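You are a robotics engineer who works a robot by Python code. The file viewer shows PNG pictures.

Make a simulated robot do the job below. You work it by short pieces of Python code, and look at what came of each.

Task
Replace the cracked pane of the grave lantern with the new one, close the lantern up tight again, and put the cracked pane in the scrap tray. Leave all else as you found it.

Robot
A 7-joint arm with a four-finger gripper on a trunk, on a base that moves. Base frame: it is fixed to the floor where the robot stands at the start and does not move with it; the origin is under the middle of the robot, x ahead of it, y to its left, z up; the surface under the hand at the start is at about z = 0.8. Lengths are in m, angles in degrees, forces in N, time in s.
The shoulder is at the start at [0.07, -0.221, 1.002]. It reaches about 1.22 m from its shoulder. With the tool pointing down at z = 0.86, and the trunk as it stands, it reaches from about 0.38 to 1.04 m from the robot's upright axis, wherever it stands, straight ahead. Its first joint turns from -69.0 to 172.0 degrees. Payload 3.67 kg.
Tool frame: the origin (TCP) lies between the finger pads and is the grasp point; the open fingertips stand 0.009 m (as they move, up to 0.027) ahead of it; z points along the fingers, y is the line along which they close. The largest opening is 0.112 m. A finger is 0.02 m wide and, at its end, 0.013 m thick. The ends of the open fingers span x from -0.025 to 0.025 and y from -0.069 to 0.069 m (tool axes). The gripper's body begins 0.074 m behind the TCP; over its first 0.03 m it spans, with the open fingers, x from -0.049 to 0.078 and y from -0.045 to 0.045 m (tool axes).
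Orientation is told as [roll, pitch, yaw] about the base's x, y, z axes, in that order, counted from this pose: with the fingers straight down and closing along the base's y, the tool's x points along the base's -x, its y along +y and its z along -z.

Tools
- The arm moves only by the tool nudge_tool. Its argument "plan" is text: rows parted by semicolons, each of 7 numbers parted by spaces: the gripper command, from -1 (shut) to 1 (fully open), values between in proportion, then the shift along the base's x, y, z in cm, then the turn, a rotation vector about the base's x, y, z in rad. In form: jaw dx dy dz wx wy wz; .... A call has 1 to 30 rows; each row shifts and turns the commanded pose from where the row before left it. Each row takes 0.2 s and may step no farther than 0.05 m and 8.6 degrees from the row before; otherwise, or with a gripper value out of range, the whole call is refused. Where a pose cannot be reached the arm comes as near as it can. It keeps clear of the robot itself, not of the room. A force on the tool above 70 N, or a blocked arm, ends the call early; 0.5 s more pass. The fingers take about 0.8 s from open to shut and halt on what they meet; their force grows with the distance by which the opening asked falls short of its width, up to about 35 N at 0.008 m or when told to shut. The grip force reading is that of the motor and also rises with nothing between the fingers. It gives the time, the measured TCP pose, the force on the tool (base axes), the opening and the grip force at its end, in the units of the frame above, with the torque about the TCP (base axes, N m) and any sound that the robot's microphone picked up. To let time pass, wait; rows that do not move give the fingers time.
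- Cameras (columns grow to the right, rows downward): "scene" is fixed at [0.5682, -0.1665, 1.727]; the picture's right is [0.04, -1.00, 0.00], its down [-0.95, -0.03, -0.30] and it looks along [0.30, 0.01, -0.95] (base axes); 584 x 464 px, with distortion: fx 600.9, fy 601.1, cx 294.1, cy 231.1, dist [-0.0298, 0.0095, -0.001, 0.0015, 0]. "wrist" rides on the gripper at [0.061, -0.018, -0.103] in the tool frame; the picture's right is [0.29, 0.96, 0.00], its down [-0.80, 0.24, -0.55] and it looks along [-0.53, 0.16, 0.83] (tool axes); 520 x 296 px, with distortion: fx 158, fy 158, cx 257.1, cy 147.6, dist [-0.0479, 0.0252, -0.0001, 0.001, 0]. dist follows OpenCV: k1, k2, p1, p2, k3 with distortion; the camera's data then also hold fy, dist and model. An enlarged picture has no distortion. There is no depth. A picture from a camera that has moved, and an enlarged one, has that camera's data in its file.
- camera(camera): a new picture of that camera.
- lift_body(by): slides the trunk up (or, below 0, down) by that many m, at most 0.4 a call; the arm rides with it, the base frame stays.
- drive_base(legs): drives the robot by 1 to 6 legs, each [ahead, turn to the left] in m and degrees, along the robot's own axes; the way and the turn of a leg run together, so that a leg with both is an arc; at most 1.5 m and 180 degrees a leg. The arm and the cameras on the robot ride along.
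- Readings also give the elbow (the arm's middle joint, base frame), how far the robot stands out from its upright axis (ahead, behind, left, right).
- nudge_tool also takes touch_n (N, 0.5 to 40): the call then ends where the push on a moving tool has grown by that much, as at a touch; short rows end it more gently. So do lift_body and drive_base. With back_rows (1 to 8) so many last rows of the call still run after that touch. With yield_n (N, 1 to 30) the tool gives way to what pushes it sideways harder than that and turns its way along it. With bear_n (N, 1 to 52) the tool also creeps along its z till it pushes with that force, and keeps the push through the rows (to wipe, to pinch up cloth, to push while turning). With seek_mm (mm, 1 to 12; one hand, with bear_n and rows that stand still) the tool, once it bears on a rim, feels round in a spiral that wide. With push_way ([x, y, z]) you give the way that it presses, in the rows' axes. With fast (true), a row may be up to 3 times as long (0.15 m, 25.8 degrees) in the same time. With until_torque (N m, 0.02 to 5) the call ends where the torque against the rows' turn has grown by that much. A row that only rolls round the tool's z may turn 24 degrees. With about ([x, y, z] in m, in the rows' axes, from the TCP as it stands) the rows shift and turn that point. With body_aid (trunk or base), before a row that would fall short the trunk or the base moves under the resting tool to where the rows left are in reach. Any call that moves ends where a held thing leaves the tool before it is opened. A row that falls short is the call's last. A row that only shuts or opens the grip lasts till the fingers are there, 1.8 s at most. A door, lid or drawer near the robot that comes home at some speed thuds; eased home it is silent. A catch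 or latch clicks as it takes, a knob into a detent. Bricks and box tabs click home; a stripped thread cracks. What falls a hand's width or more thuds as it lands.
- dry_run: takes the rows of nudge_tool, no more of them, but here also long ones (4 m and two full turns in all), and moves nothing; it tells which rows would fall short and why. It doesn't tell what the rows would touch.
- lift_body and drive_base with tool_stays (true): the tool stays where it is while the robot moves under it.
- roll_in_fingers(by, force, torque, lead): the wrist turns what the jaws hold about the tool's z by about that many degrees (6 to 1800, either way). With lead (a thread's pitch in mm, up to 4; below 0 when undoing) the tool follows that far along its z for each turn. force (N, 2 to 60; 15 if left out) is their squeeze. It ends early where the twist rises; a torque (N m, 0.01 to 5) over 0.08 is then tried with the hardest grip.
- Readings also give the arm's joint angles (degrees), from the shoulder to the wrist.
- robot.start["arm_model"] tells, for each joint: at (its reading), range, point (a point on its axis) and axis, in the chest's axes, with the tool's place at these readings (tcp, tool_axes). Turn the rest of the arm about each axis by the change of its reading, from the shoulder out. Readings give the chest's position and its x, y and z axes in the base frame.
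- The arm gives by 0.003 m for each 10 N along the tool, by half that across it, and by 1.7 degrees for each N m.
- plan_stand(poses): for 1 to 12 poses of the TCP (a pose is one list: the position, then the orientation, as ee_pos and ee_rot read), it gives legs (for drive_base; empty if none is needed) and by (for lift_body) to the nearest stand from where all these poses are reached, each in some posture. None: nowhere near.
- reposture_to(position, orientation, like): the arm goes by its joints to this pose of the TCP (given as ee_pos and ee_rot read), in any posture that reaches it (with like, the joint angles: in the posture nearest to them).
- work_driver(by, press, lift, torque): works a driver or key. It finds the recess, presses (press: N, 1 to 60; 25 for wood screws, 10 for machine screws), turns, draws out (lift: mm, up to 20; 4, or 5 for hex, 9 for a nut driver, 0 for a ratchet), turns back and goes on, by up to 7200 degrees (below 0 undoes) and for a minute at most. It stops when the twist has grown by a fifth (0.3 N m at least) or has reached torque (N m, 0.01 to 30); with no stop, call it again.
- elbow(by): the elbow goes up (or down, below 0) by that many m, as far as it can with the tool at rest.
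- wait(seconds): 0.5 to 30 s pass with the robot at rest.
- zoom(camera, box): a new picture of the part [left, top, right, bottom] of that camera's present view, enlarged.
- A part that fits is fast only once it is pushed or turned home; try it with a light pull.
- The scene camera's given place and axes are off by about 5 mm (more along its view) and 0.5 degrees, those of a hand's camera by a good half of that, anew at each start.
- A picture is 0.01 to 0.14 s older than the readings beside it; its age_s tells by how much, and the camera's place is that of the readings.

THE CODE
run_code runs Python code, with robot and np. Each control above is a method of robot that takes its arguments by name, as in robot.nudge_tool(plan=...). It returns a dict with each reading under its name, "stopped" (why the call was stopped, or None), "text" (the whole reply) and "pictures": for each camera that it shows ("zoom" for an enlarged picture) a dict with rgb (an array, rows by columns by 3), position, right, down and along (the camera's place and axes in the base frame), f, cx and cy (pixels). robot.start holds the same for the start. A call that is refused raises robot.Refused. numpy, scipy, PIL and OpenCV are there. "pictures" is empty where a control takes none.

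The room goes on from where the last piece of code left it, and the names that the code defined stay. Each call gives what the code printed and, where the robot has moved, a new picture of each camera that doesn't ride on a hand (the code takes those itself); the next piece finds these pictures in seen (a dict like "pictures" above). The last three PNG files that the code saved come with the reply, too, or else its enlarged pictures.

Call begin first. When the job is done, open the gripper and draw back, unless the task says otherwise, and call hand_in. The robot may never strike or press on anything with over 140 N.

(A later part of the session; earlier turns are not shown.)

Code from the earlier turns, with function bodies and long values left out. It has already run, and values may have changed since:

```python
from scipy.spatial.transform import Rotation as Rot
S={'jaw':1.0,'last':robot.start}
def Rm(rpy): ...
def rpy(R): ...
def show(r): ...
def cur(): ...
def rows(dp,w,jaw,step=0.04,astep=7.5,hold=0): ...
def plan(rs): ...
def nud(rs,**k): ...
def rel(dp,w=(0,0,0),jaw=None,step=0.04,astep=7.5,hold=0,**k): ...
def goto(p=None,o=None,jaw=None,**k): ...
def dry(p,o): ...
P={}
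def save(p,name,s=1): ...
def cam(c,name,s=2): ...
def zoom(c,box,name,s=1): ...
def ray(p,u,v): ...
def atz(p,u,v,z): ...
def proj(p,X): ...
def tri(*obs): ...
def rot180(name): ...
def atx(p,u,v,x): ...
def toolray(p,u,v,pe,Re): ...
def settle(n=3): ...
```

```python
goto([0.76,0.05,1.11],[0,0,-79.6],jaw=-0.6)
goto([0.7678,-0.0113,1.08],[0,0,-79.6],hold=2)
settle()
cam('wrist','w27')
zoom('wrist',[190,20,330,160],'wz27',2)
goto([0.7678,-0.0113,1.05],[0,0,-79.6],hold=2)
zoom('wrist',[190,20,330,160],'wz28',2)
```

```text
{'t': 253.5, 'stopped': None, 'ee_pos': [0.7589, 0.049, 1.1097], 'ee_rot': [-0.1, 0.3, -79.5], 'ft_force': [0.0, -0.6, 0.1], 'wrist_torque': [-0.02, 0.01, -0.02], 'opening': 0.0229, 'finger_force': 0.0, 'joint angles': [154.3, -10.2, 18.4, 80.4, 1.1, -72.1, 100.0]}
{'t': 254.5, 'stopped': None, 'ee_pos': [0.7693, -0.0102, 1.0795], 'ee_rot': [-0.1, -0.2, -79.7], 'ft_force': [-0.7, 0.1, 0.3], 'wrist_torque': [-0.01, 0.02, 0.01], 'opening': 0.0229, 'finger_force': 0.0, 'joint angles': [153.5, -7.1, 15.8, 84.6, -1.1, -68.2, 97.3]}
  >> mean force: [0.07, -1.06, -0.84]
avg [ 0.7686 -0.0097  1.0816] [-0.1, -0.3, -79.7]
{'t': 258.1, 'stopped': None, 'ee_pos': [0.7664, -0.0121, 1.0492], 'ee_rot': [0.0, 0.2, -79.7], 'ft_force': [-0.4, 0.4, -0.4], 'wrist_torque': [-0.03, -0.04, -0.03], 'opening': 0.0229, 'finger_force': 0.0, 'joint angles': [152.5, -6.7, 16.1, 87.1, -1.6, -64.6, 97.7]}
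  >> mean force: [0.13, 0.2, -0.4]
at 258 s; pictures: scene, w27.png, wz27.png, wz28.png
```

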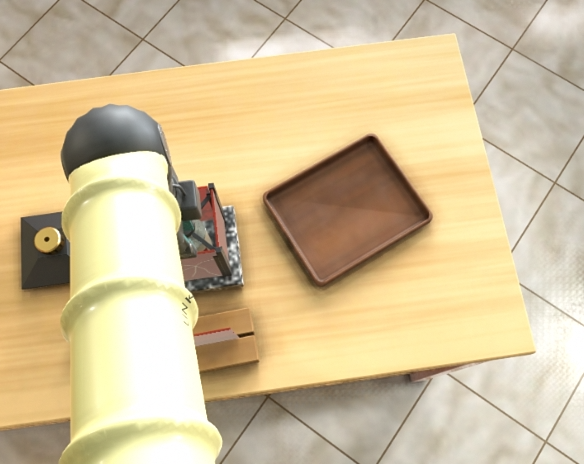

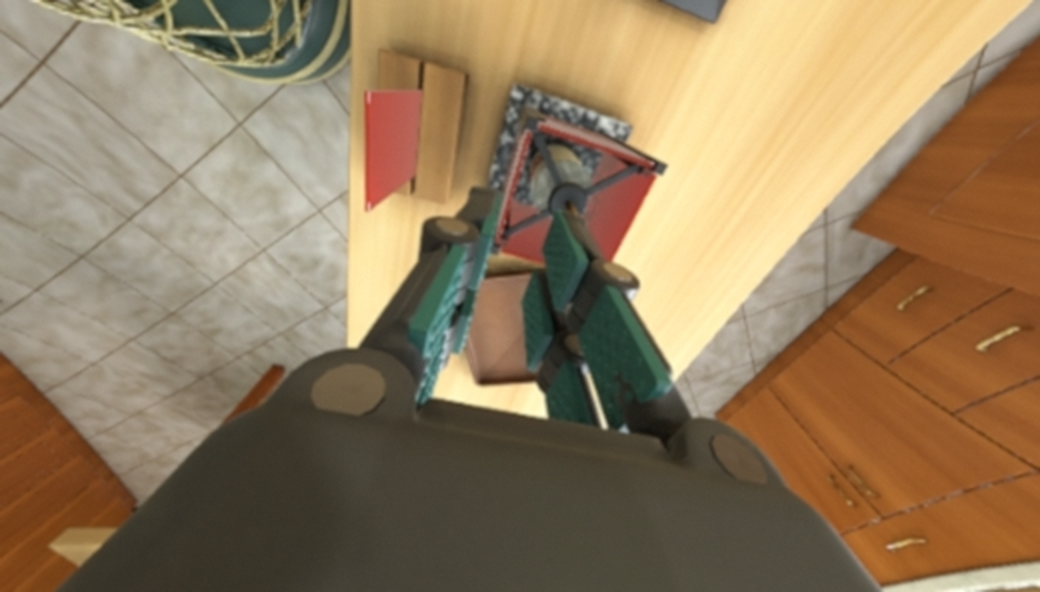

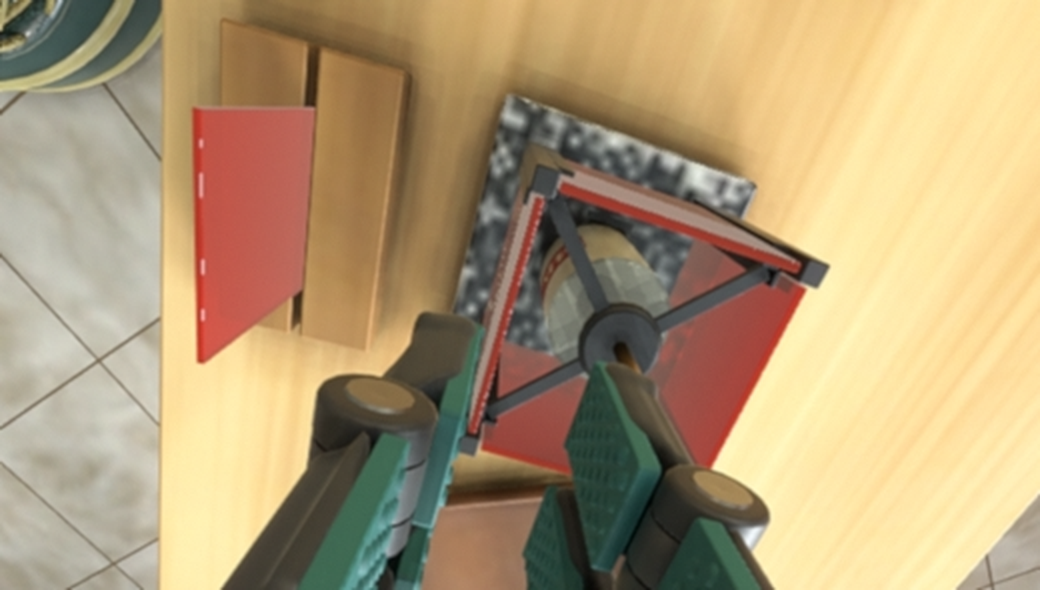

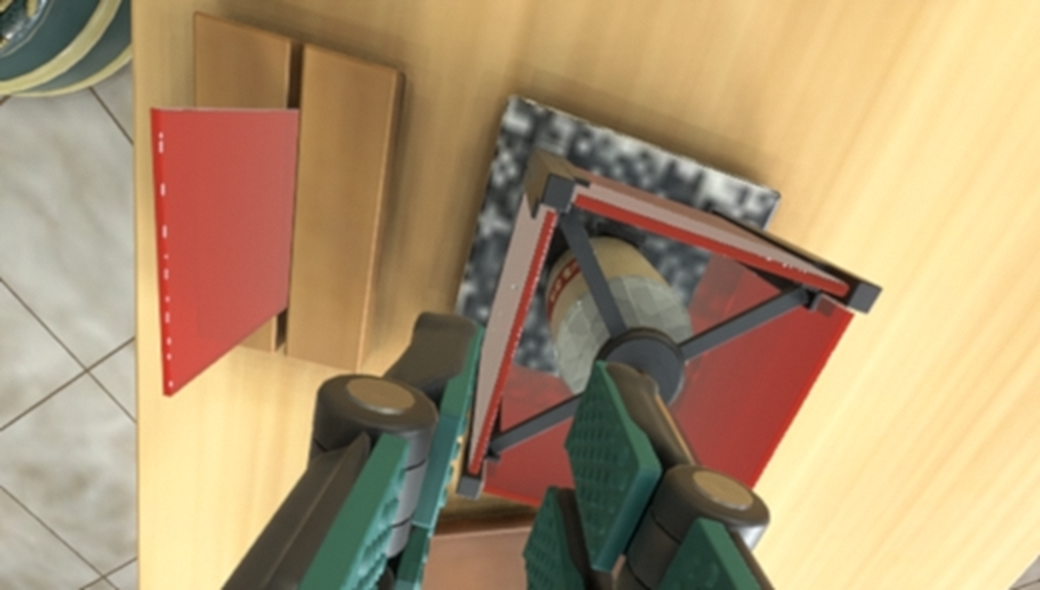

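```python
goto([0.74,-0.011,1.08],[0,0,-40],jaw=1)
goto([0.73,-0.015,1.06],[0,-25,10.4],hold=2)
zoom('wrist',[190,30,330,170],'wz29',2)
goto([0.76,-0.01,1.04],[0,-45,10.4],hold=2)
zoom('wrist',[180,10,340,160],'wz30',2)
goto([0.75,-0.01,1.09],[0,0,10.4])
goto([0.76,-0.02,1.06],[0,0,100.4],hold=2)
zoom('wrist',[190,20,330,160],'wz31',2)
```

```text
{'t': 259.8, 'stopped': None, 'ee_pos': [0.7419, -0.0122, 1.0803], 'ee_rot': [0.3, -0.1, -39.9], 'ft_force': [0.2, -1.6, 0.2], 'wrist_torque': [-0.01, -0.01, 0.01], 'opening': 0.1116, 'finger_force': 0.1, 'joint angles': [153.6, 1.1, 25.3, 89.3, -12.8, -67.1, 67.3]}
{'t': 262.0, 'stopped': None, 'ee_pos': [0.7281, -0.0145, 1.0614], 'ee_rot': [0.0, -24.9, 10.4], 'ft_force': [-0.1, 0.6, -0.3], 'wrist_torque': [0.0, -0.06, 0.01], 'opening': 0.1116, 'finger_force': 0.1, 'joint angles': [159.1, 8.6, 30.4, 107.3, -38.1, -38.8, 38.5]}
  >> mean force: [0.05, -0.05, 0.0]
{'t': 263.4, 'stopped': None, 'ee_pos': [0.7606, -0.0083, 1.0399], 'ee_rot': [-0.4, -45.2, 10.6], 'ft_force': [0.6, 0.7, 0.3], 'wrist_torque': [0.02, -0.02, 0.01], 'opening': 0.1116, 'finger_force': 0.0, 'joint angles': [165.0, -7.9, 16.5, 115.2, -45.5, -4.7, 52.9]}
  >> mean force: [0.37, 0.09, 0.23]
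{'t': 265.2, 'stopped': None, 'ee_pos': [0.7511, -0.0098, 1.0908], 'ee_rot': [0.3, 0.1, 10.4], 'ft_force': [-0.5, -0.6, 0.0], 'wrist_torque': [0.01, -0.02, 0.01], 'opening': 0.1116, 'finger_force': 0.0, 'joint angles': [147.5, 9.7, 37.4, 86.9, -27.1, -72.9, 27.7]}
{'t': 268.5, 'stopped': None, 'ee_pos': [0.7601, -0.0214, 1.0577], 'ee_rot': [-0.1, -0.3, 100.3], 'ft_force': [-0.3, -0.6, 0.1], 'wrist_torque': [0.0, -0.04, 0.0], 'opening': 0.1116, 'finger_force': 0.1, 'joint angles': [135.4, 20.1, 55.0, 88.1, -46.6, -79.5, -49.9]}
  >> mean force: [-0.27, 0.39, -0.17]
at 268 s; pictures: scene, wz29.png, wz30.png, wz31.png
```

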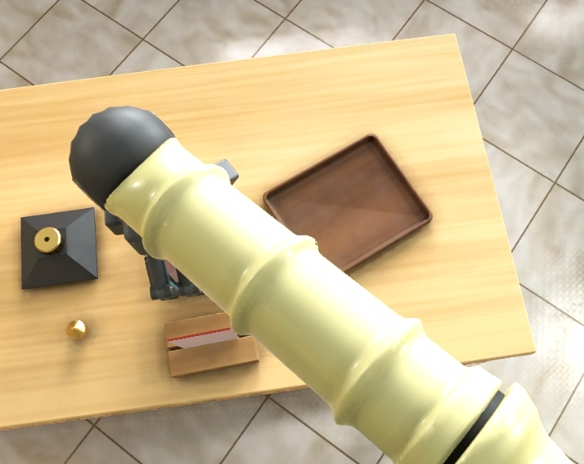

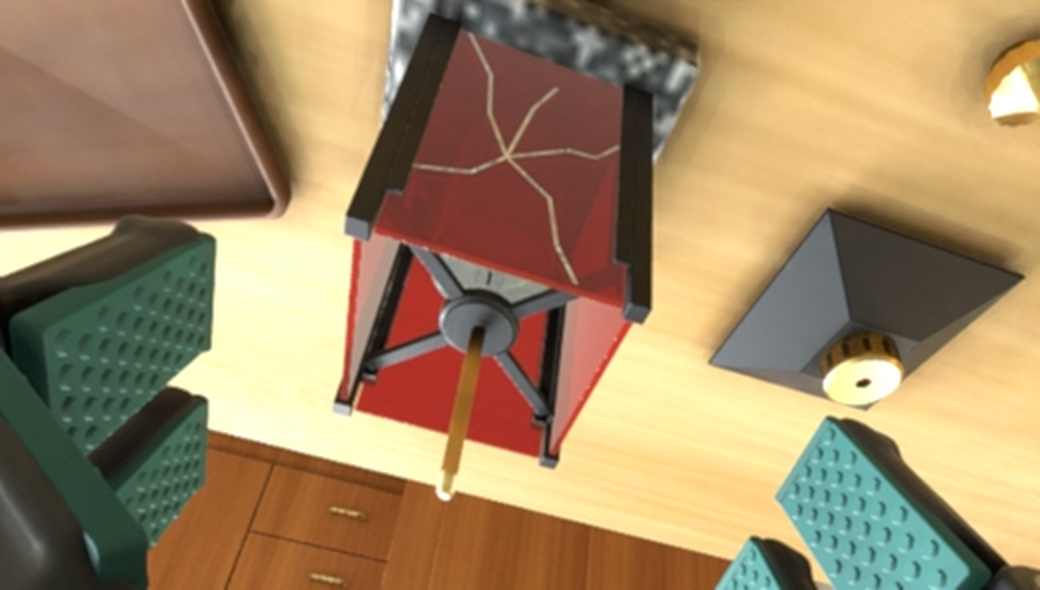

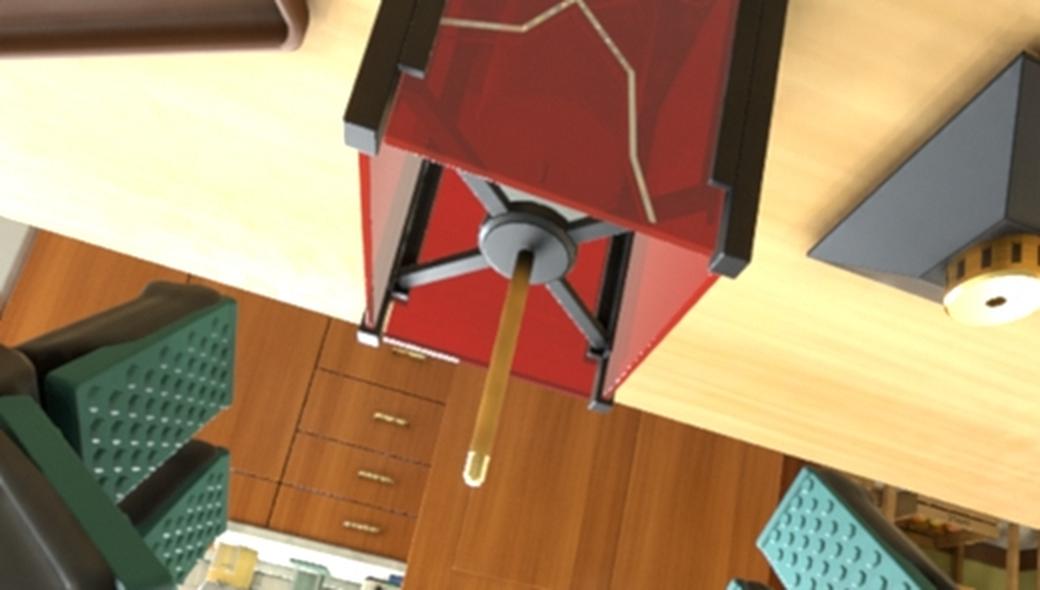

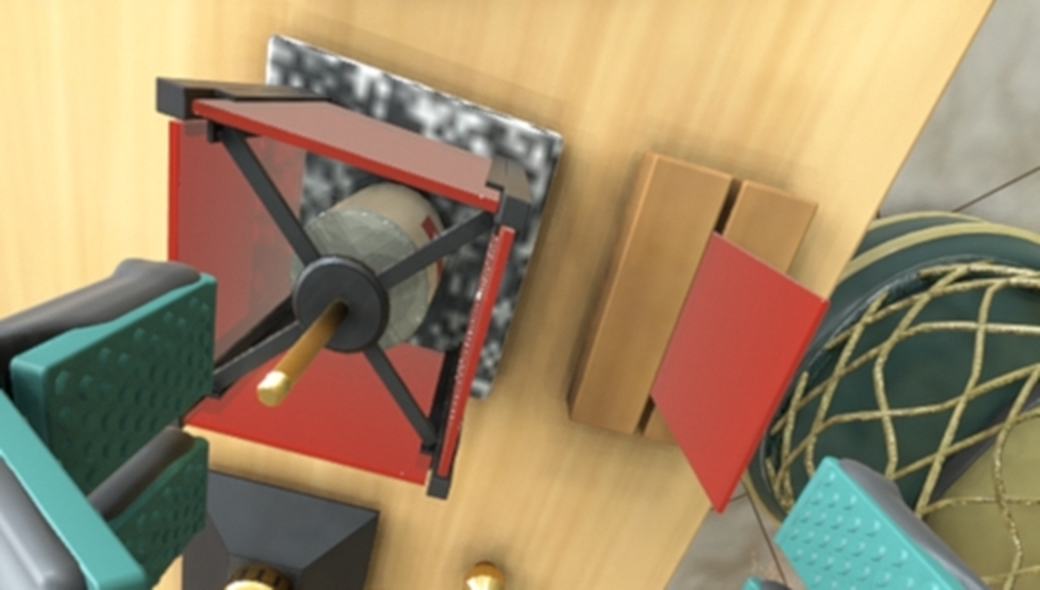

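```python
from scipy.optimize import least_squares
OBS={
'A':dict(z7=(269,646),wz27=(544,180),wz28=(557,192),wz29=(635,312),wz30=(728,264),wz31=(438,487)),
'B':dict(z7=(800,574),wz27=(468,444),wz28=(469,487),wz29=(357,227),wz30=(361,136),wz31=(512,211)),
'C':dict(z7=(230,151),wz27=(814,273),wz28=(863,295),wz29=(548,461),wz30=(600,404)),
'D':dict(z7=(746,81),wz29=(343,408),wz30=(369,337),wz31=(171,98)),
'stud':dict(z7=(447,249),wz29=(444,495),wz30=(474,482),wz31=(270,393),wz16=(505,192),wz20=(515,329)),
'N1':dict(z8=(130,464),wz27=(198,109),wz28=(156,110),wz31=(718,510)),
'N2':dict(z8=(765,343),wz27=(201,360),wz28=(169,394),wz31=(826,300)),
'K1':dict(z7=(299,648),wz27=(539,199),wz28=(551,213),wz31=(443,474)),
'K2':dict(z7=(773,581),wz27=(474,432),wz28=(475,472),wz31=(508,229)),
'L1':dict(z7=(351,686),wz29=(616,262),wz30=(710,181)),
'L2':dict(z7=(761,628),wz29=(402,191),wz30=(424,72)),
'crack':dict(z7=(628,698),wz29=(508,155),wz3b=(616,87),wz12b=(624,87)),
'footA':dict(z7=(413,842),wz29=(651,93)),
'footB':dict(z7=(906,769),wz29=(430,13)),
'tip':dict(z2=(432,246),wz3a=(534,397),wz2=(451,375),wz4=(449,495),wz5=(499,257),wz6=(508,323)),
'RA':dict(z2=(191,842),wz3b=(914,378),wz2=(631,190),wz4=(391,181),wz5=(745,24)),
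'RB':dict(z2=(954,734),wz3b=(281,247),wz2=(343,131),wz4=(336,335)),
}
def corr(p,x,x2=None):
    q=dict(p); M=np.stack([p['right'],p['down'],p['along']],1)
    U,_,Vt=np.linalg.svd(M); M=U@Vt
    M2=M@Rot.from_rotvec(x[3:6]).as_matrix(); pos=np.array(p['position'])+M@x[:3]
    if x2 is not None: pos=pos+x2[:3]; M2=Rot.from_rotvec(x2[3:]).as_matrix()@M2
    q['position']=pos; q['right'],q['down'],q['along']=M2.T; return q
def BA(OBS):
    names=list(OBS); pics=sorted({k for o in OBS.values() for k in o if k[0]=='w'})
    X0=np.array([tri(*[(P[k],(u-.5)/2,(v-.5)/2) for k,(u,v) in OBS[n].items()])[0] for n in names])
    def f(x):
        xs,xw=x[:6],x[6:12]; xp=x[12:12+6*len(pics)].reshape(-1,6); X=x[12+6*len(pics):].reshape(-1,3)
        res=[xs[:3]/0.005,xs[3:]/0.009,xw[:3]/0.003,xw[3:]/0.005,(xp[:,:3]/0.0007).ravel(),(xp[:,3:]/0.0015).ravel()]
        C={k:corr(P[k],xw,xp[i]) for i,k in enumerate(pics)}
        for i,n in enumerate(names):
            for k,(u,v) in OBS[n].items():
                if k not in C: C[k]=corr(P[k],xs)
                res.append((proj(C[k],X[i])[0]-[(u-.5)/2,(v-.5)/2])/0.8)
        return np.concatenate(res)
    s=least_squares(f,np.r_[np.zeros(12+6*len(pics)),X0.ravel()],x_scale=0.001,loss='soft_l1')
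    x=s.x; print('cost',s.cost,'n',len(s.fun),'scene',x[:6],'wrist',x[6:12])
    return x[:6],x[6:12],dict(zip(names,x[12+6*len(pics):].reshape(-1,3)))
XS,XW,PT=BA(OBS)
for n,v in PT.items(): print(n,v)
for a_,b_ in [('A','B'),('C','D'),('K1','K2'),('N1','N2'),('RA','RB')]:
    d_=PT[a_]-PT[b_]; print(a_,b_,(PT[a_]+PT[b_])/2,np.linalg.norm(d_),np.degrees(np.arctan2(-d_[0],d_[1])))
```

```text
cost 16.50078696891645 n 240 scene [ 0.0006  0.0032 -0.0013 -0.0022 -0.0031  0.0032] wrist [ 0.0009  0.0014 -0.0016 -0.0017 -0.0025  0.0029]
A [0.7595 0.0338 0.9626]
B [ 0.7756 -0.0564  0.9626]
C [0.8505 0.0505 0.9615]
D [ 0.8662 -0.0402  0.9623]
stud [ 0.8125 -0.0033  1.0202]
N1 [0.6562 0.0022 0.9486]
N2 [ 0.6742 -0.0775  0.9481]
K1 [0.76   0.0288 0.9617]
K2 [ 0.7749 -0.0515  0.9607]
L1 [0.7575 0.0234 0.9452]
L2 [ 0.7706 -0.0475  0.9439]
crack [ 0.7673 -0.0176  0.9031]
footA [0.755  0.0362 0.8279]
footB [ 0.7736 -0.0605  0.8256]
tip [ 0.8125 -0.0027  1.0494]
RA [0.7434 0.0457 0.9656]
RB [ 0.7644 -0.072   0.9658]
A B [ 0.7676 -0.0113  0.9626] 0.09163842649328288 10.177543674691854
C D [0.8583 0.0052 0.9619] 0.09201274389933511 9.86370142175389
K1 K2 [ 0.7675 -0.0114  0.9612] 0.08168832532075972 10.558678560944738
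N1 N2 [ 0.6652 -0.0377  0.9484] 0.08170983457442434 12.7054122240862
RA RB [ 0.7539 -0.0132  0.9657] 0.11959116893904555 10.14186362526403
at 268 s; pictures: none, as the robot has not moved
```

```python
YAW=10.1
goto([0.76,-0.015,1.08],[0,0,10],jaw=-0.75)
goto([0.7675,-0.0113,1.06],[0,0,YAW-90],hold=1)
goto([0.7675,-0.0113,1.005],[0,0,YAW-90],step=0.01,touch_n=3)
settle(4)
zoom('wrist',[190,40,330,180],'wz32',2)
```

```text
{'t': 271.6, 'stopped': None, 'ee_pos': [0.7586, -0.0155, 1.0793], 'ee_rot': [0.0, 0.2, 10.0], 'ft_force': [-0.3, -0.6, 0.0], 'wrist_torque': [-0.01, 0.0, 0.0], 'opening': 0.0141, 'finger_force': 0.0, 'joint angles': [146.3, 9.9, 37.4, 86.3, -28.0, -72.8, 27.9]}
{'t': 274.5, 'stopped': None, 'ee_pos': [0.7688, -0.0107, 1.0608], 'ee_rot': [0.1, 0.2, -80.1], 'ft_force': [-0.6, -0.3, -0.4], 'wrist_torque': [0.02, -0.01, 0.03], 'opening': 0.0141, 'finger_force': 0.1, 'joint angles': [152.6, -5.7, 17.3, 86.1, -3.1, -65.9, 99.3]}
{'t': 277.2, 'stopped': None, 'ee_pos': [0.7676, -0.01, 1.0055], 'ee_rot': [0.0, 0.1, -79.8], 'ft_force': [0.0, -0.1, -0.1], 'wrist_torque': [0.01, 0.0, 0.03], 'opening': 0.0141, 'finger_force': 0.1, 'joint angles': [150.3, -6.2, 16.9, 89.4, -3.4, -60.4, 99.4]}
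avg [ 0.7666 -0.0115  1.0051] [0.0, 0.1, -79.8]
at 280 s; pictures: scene, wz32.png
```

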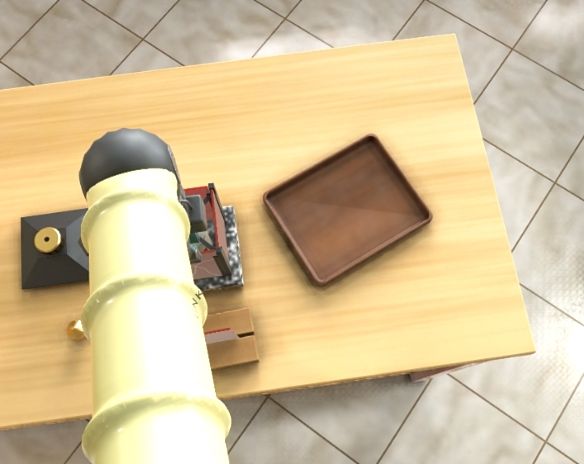

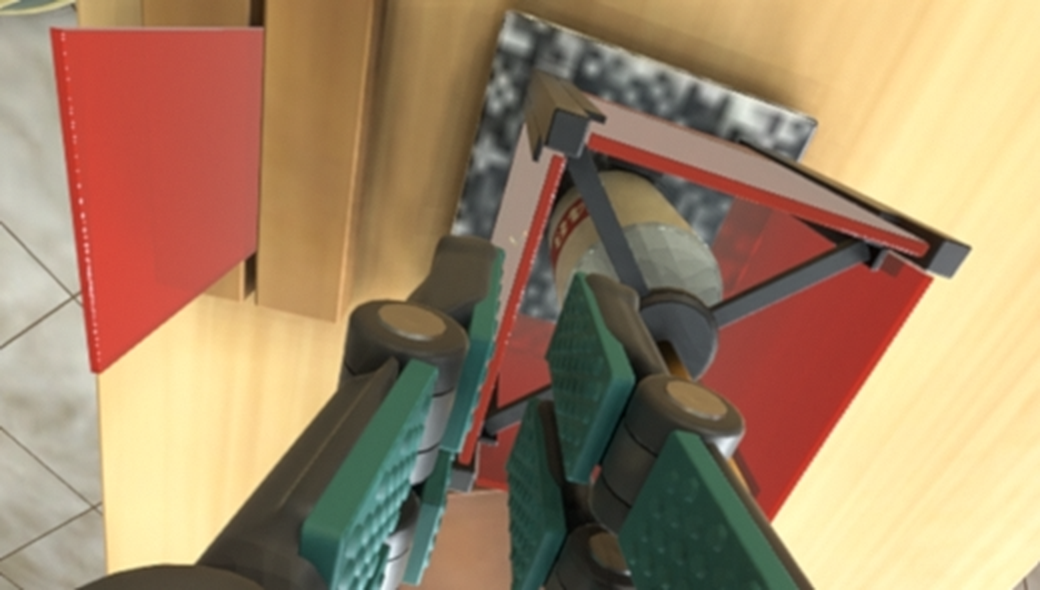

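```python
CAMT=np.array([0.061,-0.018,-0.103])
def intool(name,u,v,axis,val):
    # ray of a wrist picture in tool axes (mount-corrected), cut with a tool plane
    p=P[name]; M=np.stack([p['right'],p['down'],p['along']],1)
    dc=np.array([((u-.5)/2-p['cx'])/p['f'],((v-.5)/2-p['cy'])/p['f'],1.])
    d=MT@Rot.from_rotvec(XW[3:]).as_matrix()@dc; o=CAMT+MT@XW[:3]
    return o+d*(val-o[axis])/d[axis]
p=P['w0']; MT=Rm([0,0,0]).T@np.stack([p['right'],p['down'],p['along']],1)
U,_,Vt=np.linalg.svd(MT); MT=U@Vt; print(MT)
pe,Re=cur(); p=P['wz32']; print(Re.T@np.stack([p['right'],p['down'],p['along']],1))
for n,(u,v),z in [('K1',(559,157),0.9612),('K2',(465,462),0.9612),('A',(568,132),0.9626),('C',(947,257),0.9626)]:
    print(n,intool('wz32',u,v,2,pe[2]-z))
for u,v in [(579,272),(545,356),(632,381),(588,482),(536,400),(506,465)]: print(intool('wz32',u,v,1,0.007))
```

```text
[[ 0.29   -0.7962 -0.531 ]
 [ 0.957   0.241   0.1614]
 [-0.0006 -0.5549  0.8319]]
[[ 0.2849 -0.7984 -0.5303]
 [ 0.9586  0.2364  0.1589]
 [-0.0014 -0.5536  0.8328]]
K1 [0.0408 0.0001 0.0439]
K2 [-0.0402  0.0007  0.0439]
A [0.0459 0.0002 0.0425]
C [0.0464 0.0908 0.0425]
[0.0268 0.007  0.016 ]
[0.0071 0.007  0.0194]
[ 0.0312  0.007  -0.0365]
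[ 0.0163  0.007  -0.0371]
[0.0003 0.007  0.0124]
[-0.0214  0.007   0.0191]
at 280 s; pictures: none, as the robot has not moved
```

```python
rel([0.0004,0.0002,-0.0305],step=0.004,touch_n=2.5)
rel([0,0,0],hold=2)
zoom('wrist',[190,40,330,180],'wz33',2)
```

```text
{'t': 282.3, 'stopped': None, 'ee_pos': [0.7679, -0.0097, 0.9754], 'ee_rot': [-0.1, -0.3, -79.9], 'ft_force': [0.1, -0.1, -0.6], 'wrist_torque': [-0.03, 0.02, -0.05], 'opening': 0.0141, 'finger_force': 0.1, 'joint angles': [148.7, -6.9, 16.6, 90.8, -3.8, -57.5, 99.7]}
{'t': 283.0, 'stopped': None, 'ee_pos': [0.7681, -0.0098, 0.975], 'ee_rot': [-0.1, -0.3, -79.9], 'ft_force': [-0.7, 0.9, -0.3], 'wrist_torque': [0.02, -0.04, 0.02], 'opening': 0.0141, 'finger_force': 0.1, 'joint angles': [148.7, -6.9, 16.6, 90.8, -3.8, -57.5, 99.7]}
  >> mean force: [0.08, -0.14, 0.14]
at 283 s; pictures: scene, wz33.png
```

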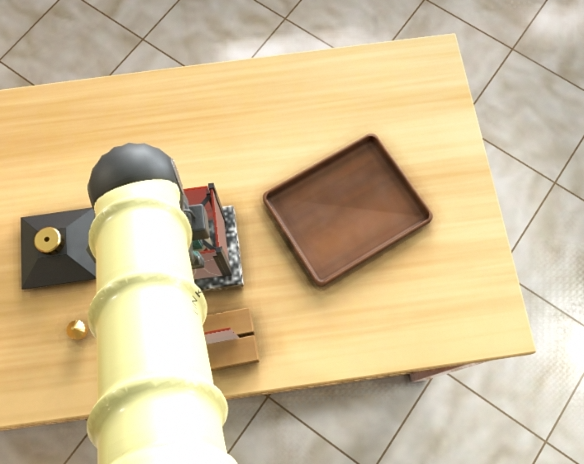

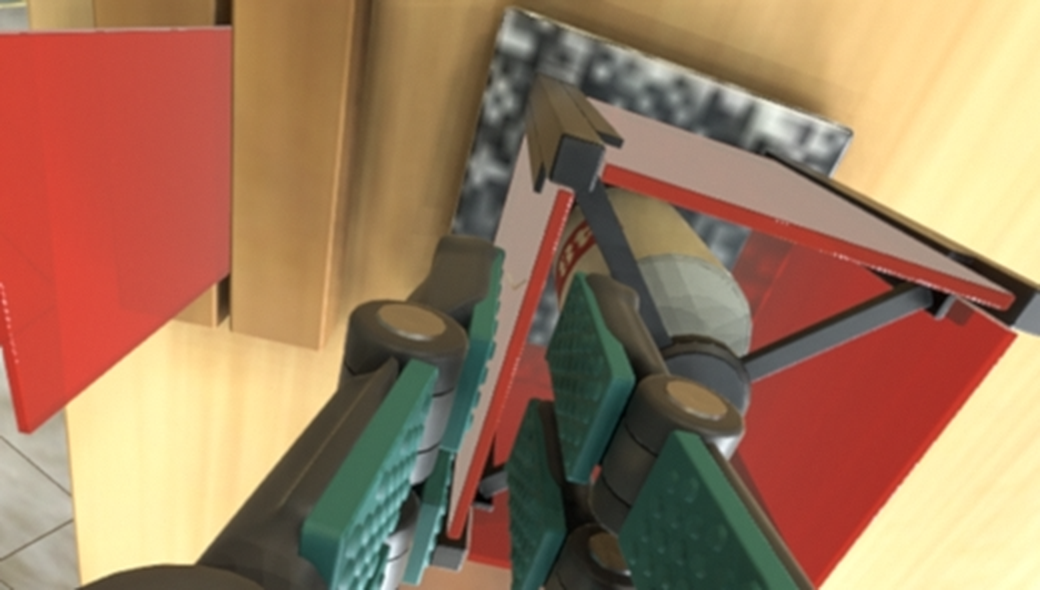

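```python
for n,(u,v),z in [('K1',(566,192),0.9612),('K2',(455,538),0.9612),('A',(577,163),0.9626),('B',(450,555),0.9626)]:
    print(n,intool('wz33',u,v,2,0.975-z))
rel([0,0,0],jaw=-0.87,hold=2)
rel([0,0,0],jaw=-1,hold=5)
zoom('wrist',[190,40,330,180],'wz34',2)
```

```text
K1 [ 0.0399 -0.0004  0.0138]
K2 [-0.0417  0.0003  0.0138]
A [ 0.045  -0.0004  0.0124]
B [-0.0461  0.0003  0.0124]
{'t': 284.0, 'stopped': None, 'ee_pos': [0.7667, -0.0098, 0.9739], 'ee_rot': [-0.1, -0.3, -79.9], 'ft_force': [-0.4, 0.2, -0.3], 'wrist_torque': [-0.06, 0.0, 0.0], 'opening': 0.0065, 'finger_force': 0.0, 'joint angles': [148.8, -6.9, 16.6, 91.0, -3.8, -57.4, 99.7]}
  >> mean force: [0.17, -0.06, 0.04]
{'t': 285.6, 'stopped': None, 'ee_pos': [0.7668, -0.0099, 0.9737], 'ee_rot': [-0.1, -0.3, -79.9], 'ft_force': [-0.9, -0.4, 0.0], 'wrist_torque': [-0.01, 0.02, 0.02], 'opening': 0.0029, 'finger_force': 31.7, 'joint angles': [148.7, -6.9, 16.6, 91.0, -3.8, -57.4, 99.7]}
  >> mean force: [0.03, 0.49, 0.23]
at 286 s; pictures: scene, wz34.png
```

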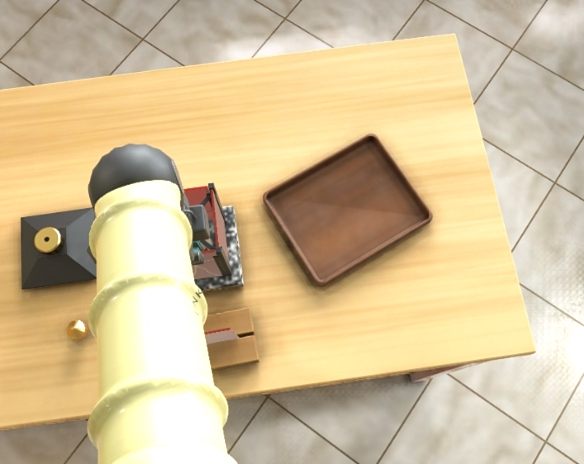

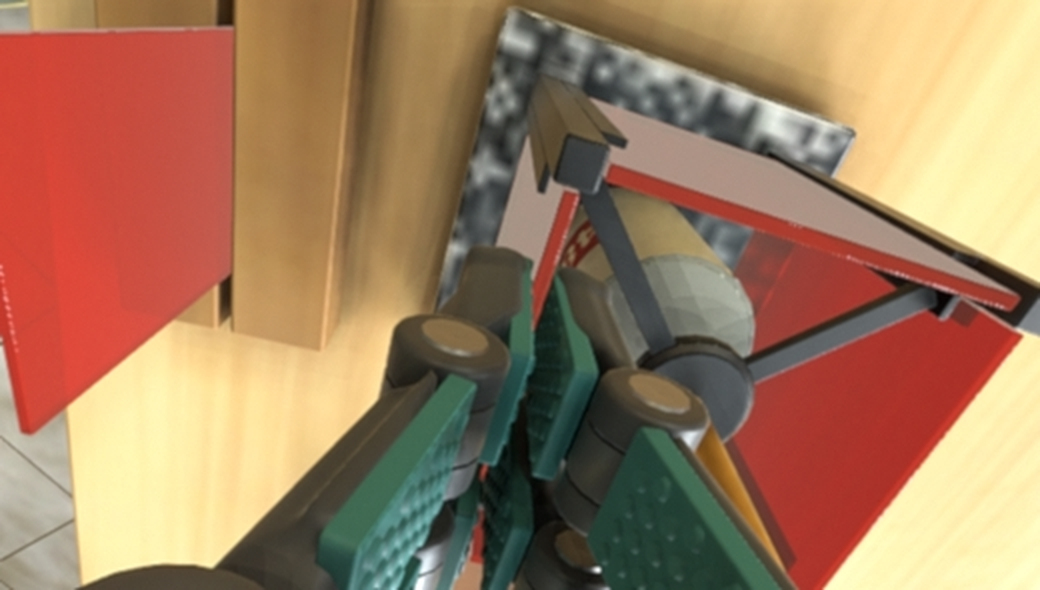

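```python
LOG=[]
tot=0
for dz in [0.005,0.035,0.04,0.03,0.015,0.015,0.02]:
    r=rel([0,0,dz],step=0.004,touch_n=4)
    if r['stopped']: break
    r=rel([0,0,0],hold=2); tot+=dz
    nm='up%03d'%round(tot*1000); zoom('wrist',[215,50,305,140],nm,2); LOG.append((nm,r['ee_pos'],r['ee_rot'],r['mean force']))
for l in LOG: print(l)
```

```text
{'t': 286.5, 'stopped': None, 'ee_pos': [0.7678, -0.0097, 0.9787], 'ee_rot': [-0.1, -0.3, -79.9], 'ft_force': [-0.1, 0.0, -0.8], 'wrist_torque': [0.01, 0.04, 0.03], 'opening': 0.0029, 'finger_force': 31.8, 'joint angles': [149.0, -6.9, 16.6, 90.6, -3.7, -58.1, 99.6]}
{'t': 287.2, 'stopped': None, 'ee_pos': [0.7679, -0.0098, 0.9789], 'ee_rot': [-0.1, -0.3, -79.9], 'ft_force': [-0.7, -0.7, -1.2], 'wrist_torque': [0.0, 0.0, 0.02], 'opening': 0.0029, 'finger_force': 31.5, 'joint angles': [149.0, -6.8, 16.6, 90.6, -3.7, -58.1, 99.6]}
  >> mean force: [-0.85, -0.38, -1.14]
{'t': 289.4, 'stopped': None, 'ee_pos': [0.7671, -0.0111, 1.0143], 'ee_rot': [-0.2, -0.3, -79.9], 'ft_force': [0.6, 0.0, -0.7], 'wrist_torque': [-0.02, 0.06, 0.05], 'opening': 0.0029, 'finger_force': 31.7, 'joint angles': [150.5, -6.0, 17.3, 88.7, -4.2, -61.8, 99.9]}
{'t': 290.1, 'stopped': None, 'ee_pos': [0.767, -0.0108, 1.0142], 'ee_rot': [-0.2, -0.3, -79.9], 'ft_force': [-0.4, -0.9, -0.9], 'wrist_torque': [0.03, 0.02, 0.02], 'opening': 0.0029, 'finger_force': 31.9, 'joint angles': [150.5, -6.0, 17.3, 88.7, -4.2, -61.7, 99.9]}
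  >> mean force: [-0.77, -0.03, -0.96]
{'t': 292.5, 'stopped': None, 'ee_pos': [0.7682, -0.0108, 1.0545], 'ee_rot': [-0.1, -0.3, -79.9], 'ft_force': [-0.6, 0.3, -0.7], 'wrist_torque': [0.04, 0.01, 0.01], 'opening': 0.0029, 'finger_force': 31.8, 'joint angles': [152.3, -5.9, 17.3, 86.4, -3.6, -65.7, 99.5]}
{'t': 293.2, 'stopped': None, 'ee_pos': [0.7682, -0.0107, 1.0543], 'ee_rot': [-0.1, -0.3, -79.9], 'ft_force': [0.4, -0.5, -1.3], 'wrist_torque': [-0.04, 0.0, -0.01], 'opening': 0.0029, 'finger_force': 31.2, 'joint angles': [152.3, -5.9, 17.3, 86.4, -3.6, -65.7, 99.5]}
  >> mean force: [-0.1, 0.42, -0.57]
{'t': 295.2, 'stopped': None, 'ee_pos': [0.7676, -0.0102, 1.0842], 'ee_rot': [-0.1, -0.3, -79.9], 'ft_force': [-0.4, 0.1, -0.4], 'wrist_torque': [0.01, 0.01, 0.0], 'opening': 0.0029, 'finger_force': 31.6, 'joint angles': [153.4, -5.8, 17.3, 84.4, -3.2, -68.8, 99.1]}
{'t': 295.9, 'stopped': None, 'ee_pos': [0.7678, -0.0102, 1.084], 'ee_rot': [-0.1, -0.3, -79.9], 'ft_force': [-0.4, 0.1, 0.2], 'wrist_torque': [-0.02, 0.02, 0.03], 'opening': 0.0029, 'finger_force': 32.2, 'joint angles': [153.4, -5.8, 17.3, 84.3, -3.2, -68.8, 99.1]}
  >> mean force: [0.06, 0.08, -0.84]
{'t': 297.2, 'stopped': None, 'ee_pos': [0.7663, -0.0095, 1.1], 'ee_rot': [-0.1, -0.3, -79.9], 'ft_force': [0.2, 0.9, 0.0], 'wrist_torque': [0.02, -0.01, 0.0], 'opening': 0.0029, 'finger_force': 31.6, 'joint angles': [154.0, -5.8, 17.3, 83.4, -3.0, -70.3, 99.0]}
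{'t': 297.9, 'stopped': None, 'ee_pos': [0.7666, -0.0097, 1.0999], 'ee_rot': [-0.1, -0.3, -79.9], 'ft_force': [0.8, 0.2, 0.0], 'wrist_torque': [0.02, 0.01, 0.0], 'opening': 0.0029, 'finger_force': 31.5, 'joint angles': [154.0, -5.8, 17.3, 83.4, -3.0, -70.3, 99.0]}
  >> mean force: [0.2, -0.2, -1.04]
{'t': 299.0, 'stopped': None, 'ee_pos': [0.7677, -0.0105, 1.1166], 'ee_rot': [-0.1, -0.3, -79.9], 'ft_force': [-0.2, 0.9, -1.0], 'wrist_torque': [-0.01, -0.01, 0.02], 'opening': 0.0029, 'finger_force': 31.9, 'joint angles': [154.4, -5.8, 17.3, 82.0, -2.8, -72.0, 98.8]}
{'t': 299.7, 'stopped': None, 'ee_pos': [0.7679, -0.0106, 1.1162], 'ee_rot': [-0.1, -0.3, -79.9], 'ft_force': [-0.4, 0.0, 0.0], 'wrist_torque': [0.01, -0.05, 0.01], 'opening': 0.0029, 'finger_force': 31.6, 'joint angles': [154.4, -5.8, 17.3, 82.0, -2.8, -72.0, 98.8]}
  >> mean force: [-0.22, 0.06, -0.55]
{'t': 301.1, 'stopped': None, 'ee_pos': [0.7672, -0.0101, 1.1357], 'ee_rot': [-0.1, -0.3, -79.9], 'ft_force': [-0.5, -0.1, -1.1], 'wrist_torque': [-0.01, 0.0, 0.03], 'opening': 0.0029, 'finger_force': 32.1, 'joint angles': [154.8, -5.2, 18.0, 80.4, -3.5, -74.3, 99.3]}
{'t': 301.8, 'stopped': None, 'ee_pos': [0.7673, -0.0101, 1.1354], 'ee_rot': [-0.1, -0.3, -79.9], 'ft_force': [-0.5, 0.8, -0.9], 'wrist_torque': [-0.04, -0.01, 0.01], 'opening': 0.0029, 'finger_force': 31.1, 'joint angles': [154.8, -5.2, 18.0, 80.4, -3.5, -74.2, 99.3]}
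  >> mean force: [-0.05, 0.11, -0.39]
('up005', [0.7679, -0.0098, 0.9789], [-0.1, -0.3, -79.9], [-0.85, -0.38, -1.14])
('up040', [0.767, -0.0108, 1.0142], [-0.2, -0.3, -79.9], [-0.77, -0.03, -0.96])
('up080', [0.7682, -0.0107, 1.0543], [-0.1, -0.3, -79.9], [-0.1, 0.42, -0.57])
('up110', [0.7678, -0.0102, 1.084], [-0.1, -0.3, -79.9], [0.06, 0.08, -0.84])
('up125', [0.7666, -0.0097, 1.0999], [-0.1, -0.3, -79.9], [0.2, -0.2, -1.04])
('up140', [0.7679, -0.0106, 1.1162], [-0.1, -0.3, -79.9], [-0.22, 0.06, -0.55])
('up160', [0.7673, -0.0101, 1.1354], [-0.1, -0.3, -79.9], [-0.05, 0.11, -0.39])
at 302 s; pictures: scene, up125.png, up140.png, up160.png
```

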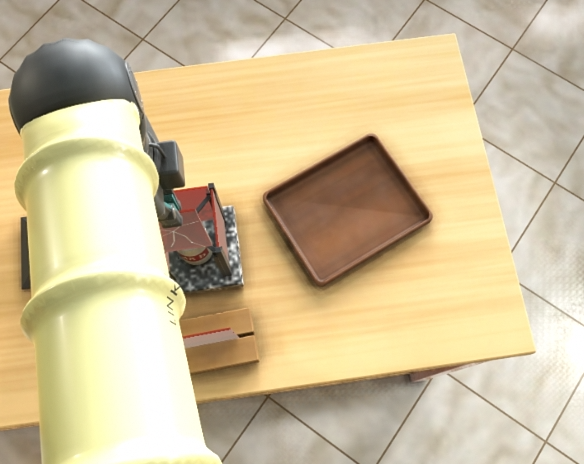

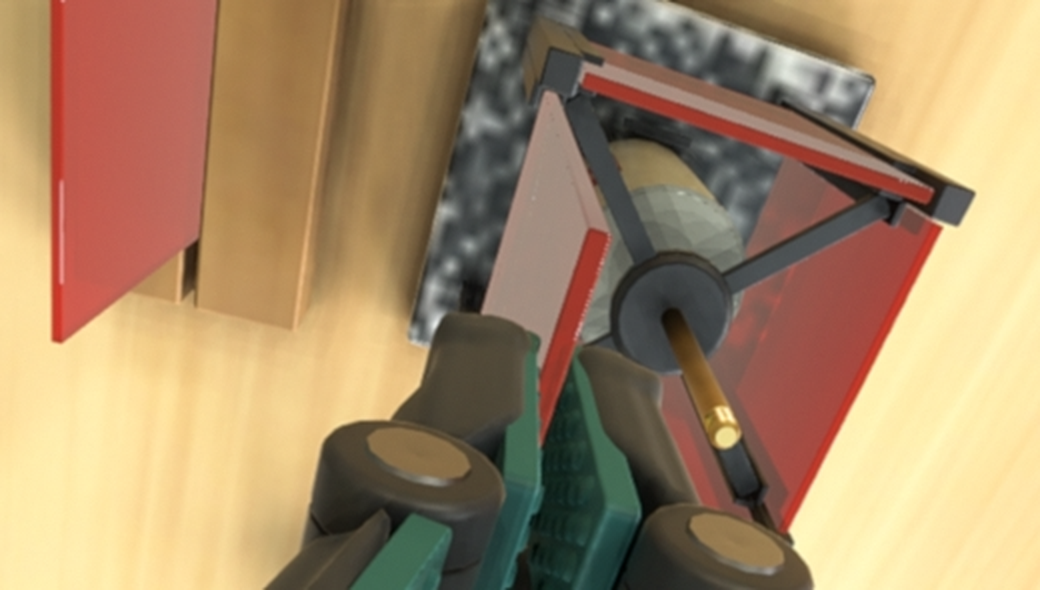

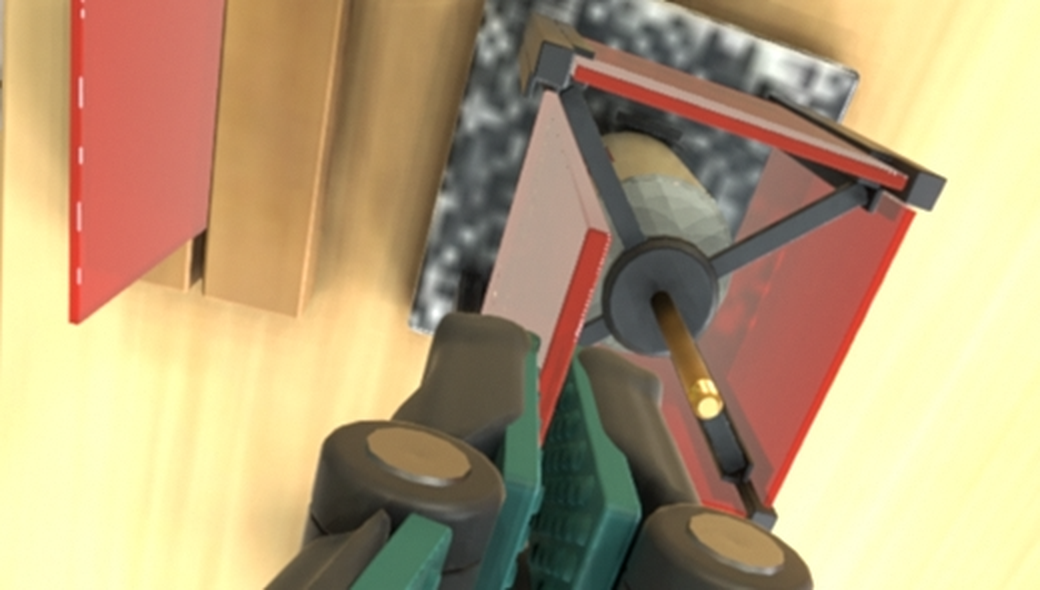

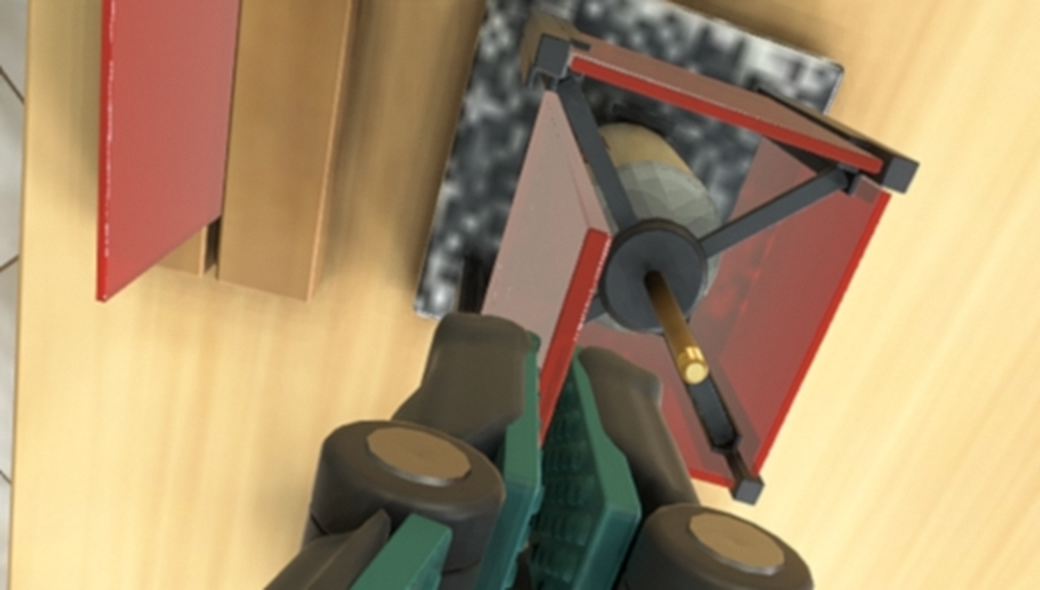

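```python
rel([0,0,0.02]); goto([0.76,-0.22,1.15],step=0.025)
cam('wrist','w35')
zoom('wrist',[170,90,370,240],'wz35',2)
sc=corr(robot.start['pictures']['scene'],XS)
for u,v in [(262,198),(372,132),(434,216),(320,288)]: print(atz(sc,u,v,0.825))
for u,v in [(275,204),(370,146),(421,214),(322,276)]: print(atz(sc,u,v,0.803))
```

```text
{'t': 302.5, 'stopped': None, 'ee_pos': [0.7683, -0.0102, 1.1583], 'ee_rot': [-0.1, -0.3, -79.9], 'ft_force': [-0.2, -0.7, -1.1], 'wrist_torque': [-0.01, 0.03, 0.03], 'opening': 0.0029, 'finger_force': 31.7, 'joint angles': [155.3, -5.3, 17.9, 78.4, -3.2, -76.6, 99.1]}
{'t': 304.7, 'stopped': None, 'ee_pos': [0.7595, -0.2197, 1.1485], 'ee_rot': [-0.1, -0.2, -79.9], 'ft_force': [0.1, -0.2, -0.3], 'wrist_torque': [0.0, 0.03, 0.03], 'opening': 0.0029, 'finger_force': 31.1, 'joint angles': [158.5, 7.3, 8.9, 85.9, -10.7, -74.0, 88.6]}
[ 0.9014 -0.101   0.825 ]
[ 1.0239 -0.2776  0.825 ]
[ 0.8797 -0.3751  0.825 ]
[ 0.7577 -0.1968  0.825 ]
[ 0.8998 -0.1211  0.803 ]
[ 1.0088 -0.2768  0.803 ]
[ 0.8901 -0.3591  0.803 ]
[ 0.7818 -0.2003  0.803 ]
at 305 s; pictures: scene, w35.png, wz35.png
```

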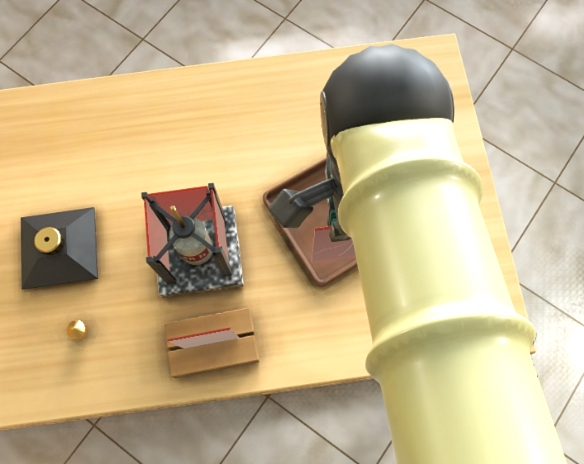

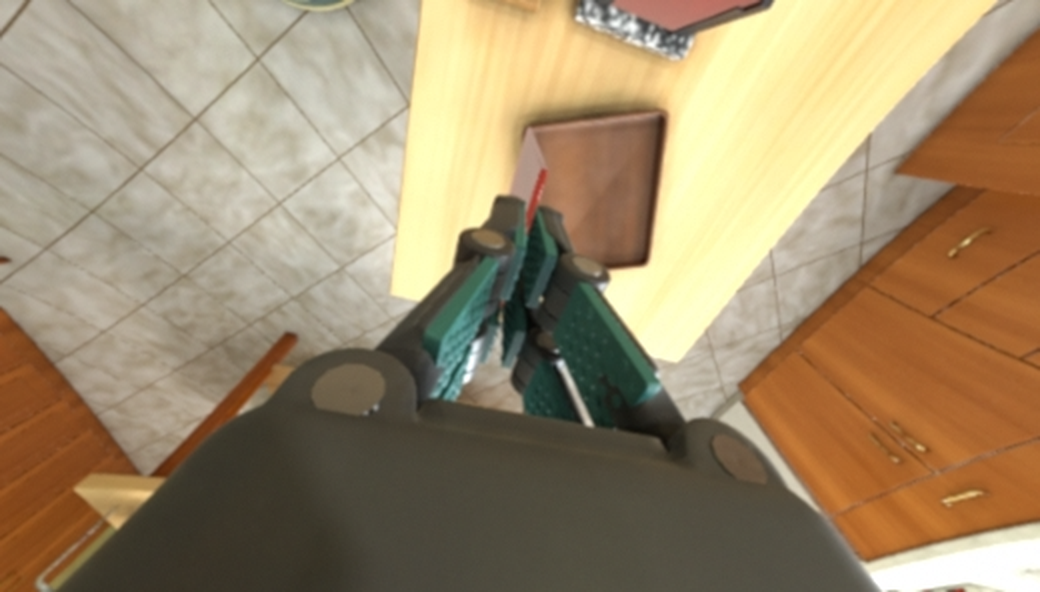

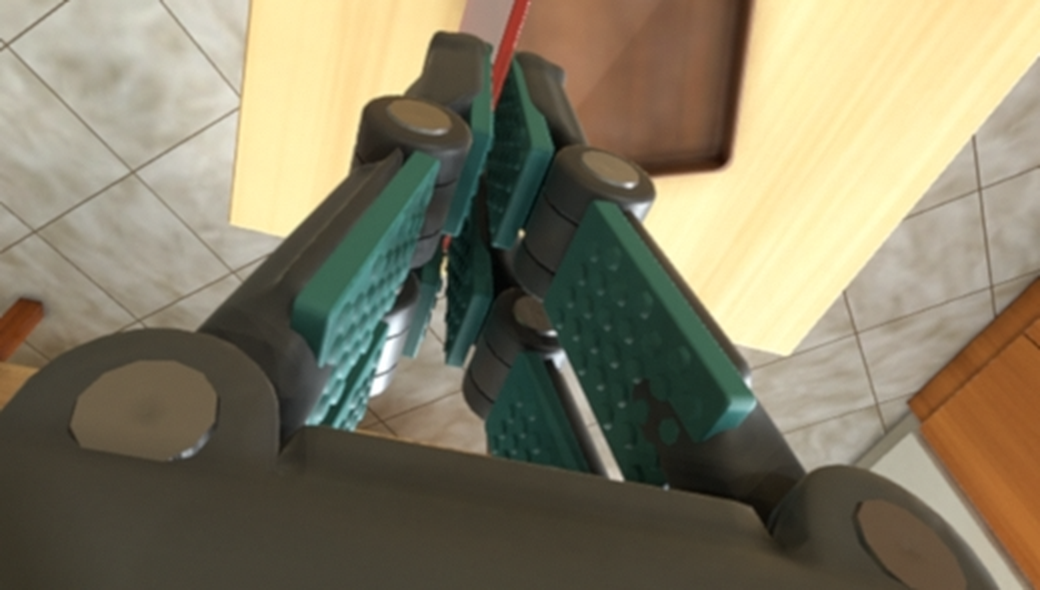

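```python
PSI=np.radians(33.8); H=np.array([np.cos(PSI),np.sin(PSI),0]); Lf=np.array([-H[1],H[0],0]); UP=np.array([0,0,1.])
def Rtilt(al):
    al=np.radians(al); z=H*np.cos(al)-UP*np.sin(al); y=H*np.sin(al)+UP*np.cos(al); return np.stack([np.cross(y,z),y,z],1)
print(rpy(Rtilt(90)),rpy(Rtilt(22)))
print(intool('up160',552,92,1,0.0),intool('up160',596,231,1,0.0),intool('up160',552,92,0,0.041),intool('up160',596,231,0,0.041))
dry([0.82,-0.285,1.02],Rtilt(45))
dry([0.825,-0.283,0.86],Rtilt(22))
```

```text
[  0.    0.  -56.2] [ 68.    0.  -56.2]
[0.0414 0.     0.1406] [0.0402 0.     0.0128] [0.041  0.0004 0.1459] [ 0.041  -0.0007  0.0081]
every row is in reach
every row is in reach
at 305 s; pictures: scene
```

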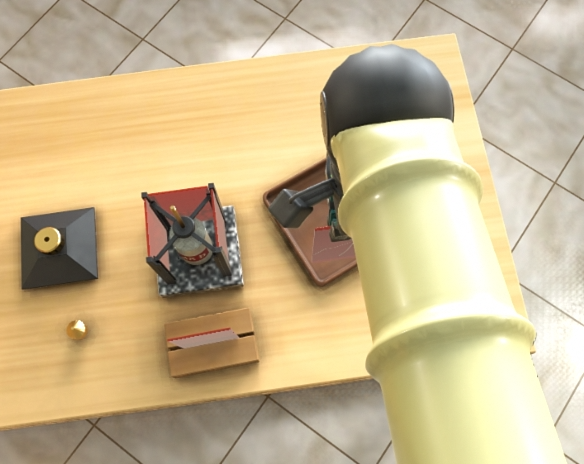

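```python
goto([0.80,-0.29,1.08],Rtilt(60),step=0.025,astep=5)
goto([0.80,-0.30,0.97],Rtilt(24),step=0.025,astep=5,hold=2)
print(S['last']['elbow'])
cam('wrist','w36')
zoom('wrist',[150,40,350,220],'wz36',2)
zoom('scene',[250,120,450,310],'z9',2)
```

```text
{'t': 306.8, 'stopped': None, 'ee_pos': [0.8004, -0.2899, 1.0793], 'ee_rot': [29.9, -0.4, -56.2], 'ft_force': [-0.4, 0.0, -0.4], 'wrist_torque': [-0.02, 0.03, 0.0], 'opening': 0.0029, 'finger_force': 31.9, 'joint angles': [159.6, 28.2, 12.4, 99.1, -20.1, -40.1, 64.5]}
{'t': 309.4, 'stopped': None, 'ee_pos': [0.799, -0.303, 0.9678], 'ee_rot': [65.9, 0.2, -55.6], 'ft_force': [0.0, -0.2, -1.1], 'wrist_torque': [-0.07, 0.09, -0.01], 'opening': 0.0029, 'finger_force': 31.1, 'joint angles': [150.0, 55.5, 19.4, 115.3, -27.4, 1.1, 50.2]}
  >> mean force: [0.0, -0.09, -0.88]
[0.2538, -0.6437, 1.2476]
at 309 s; pictures: scene, w36.png, wz36.png, z9.png
```

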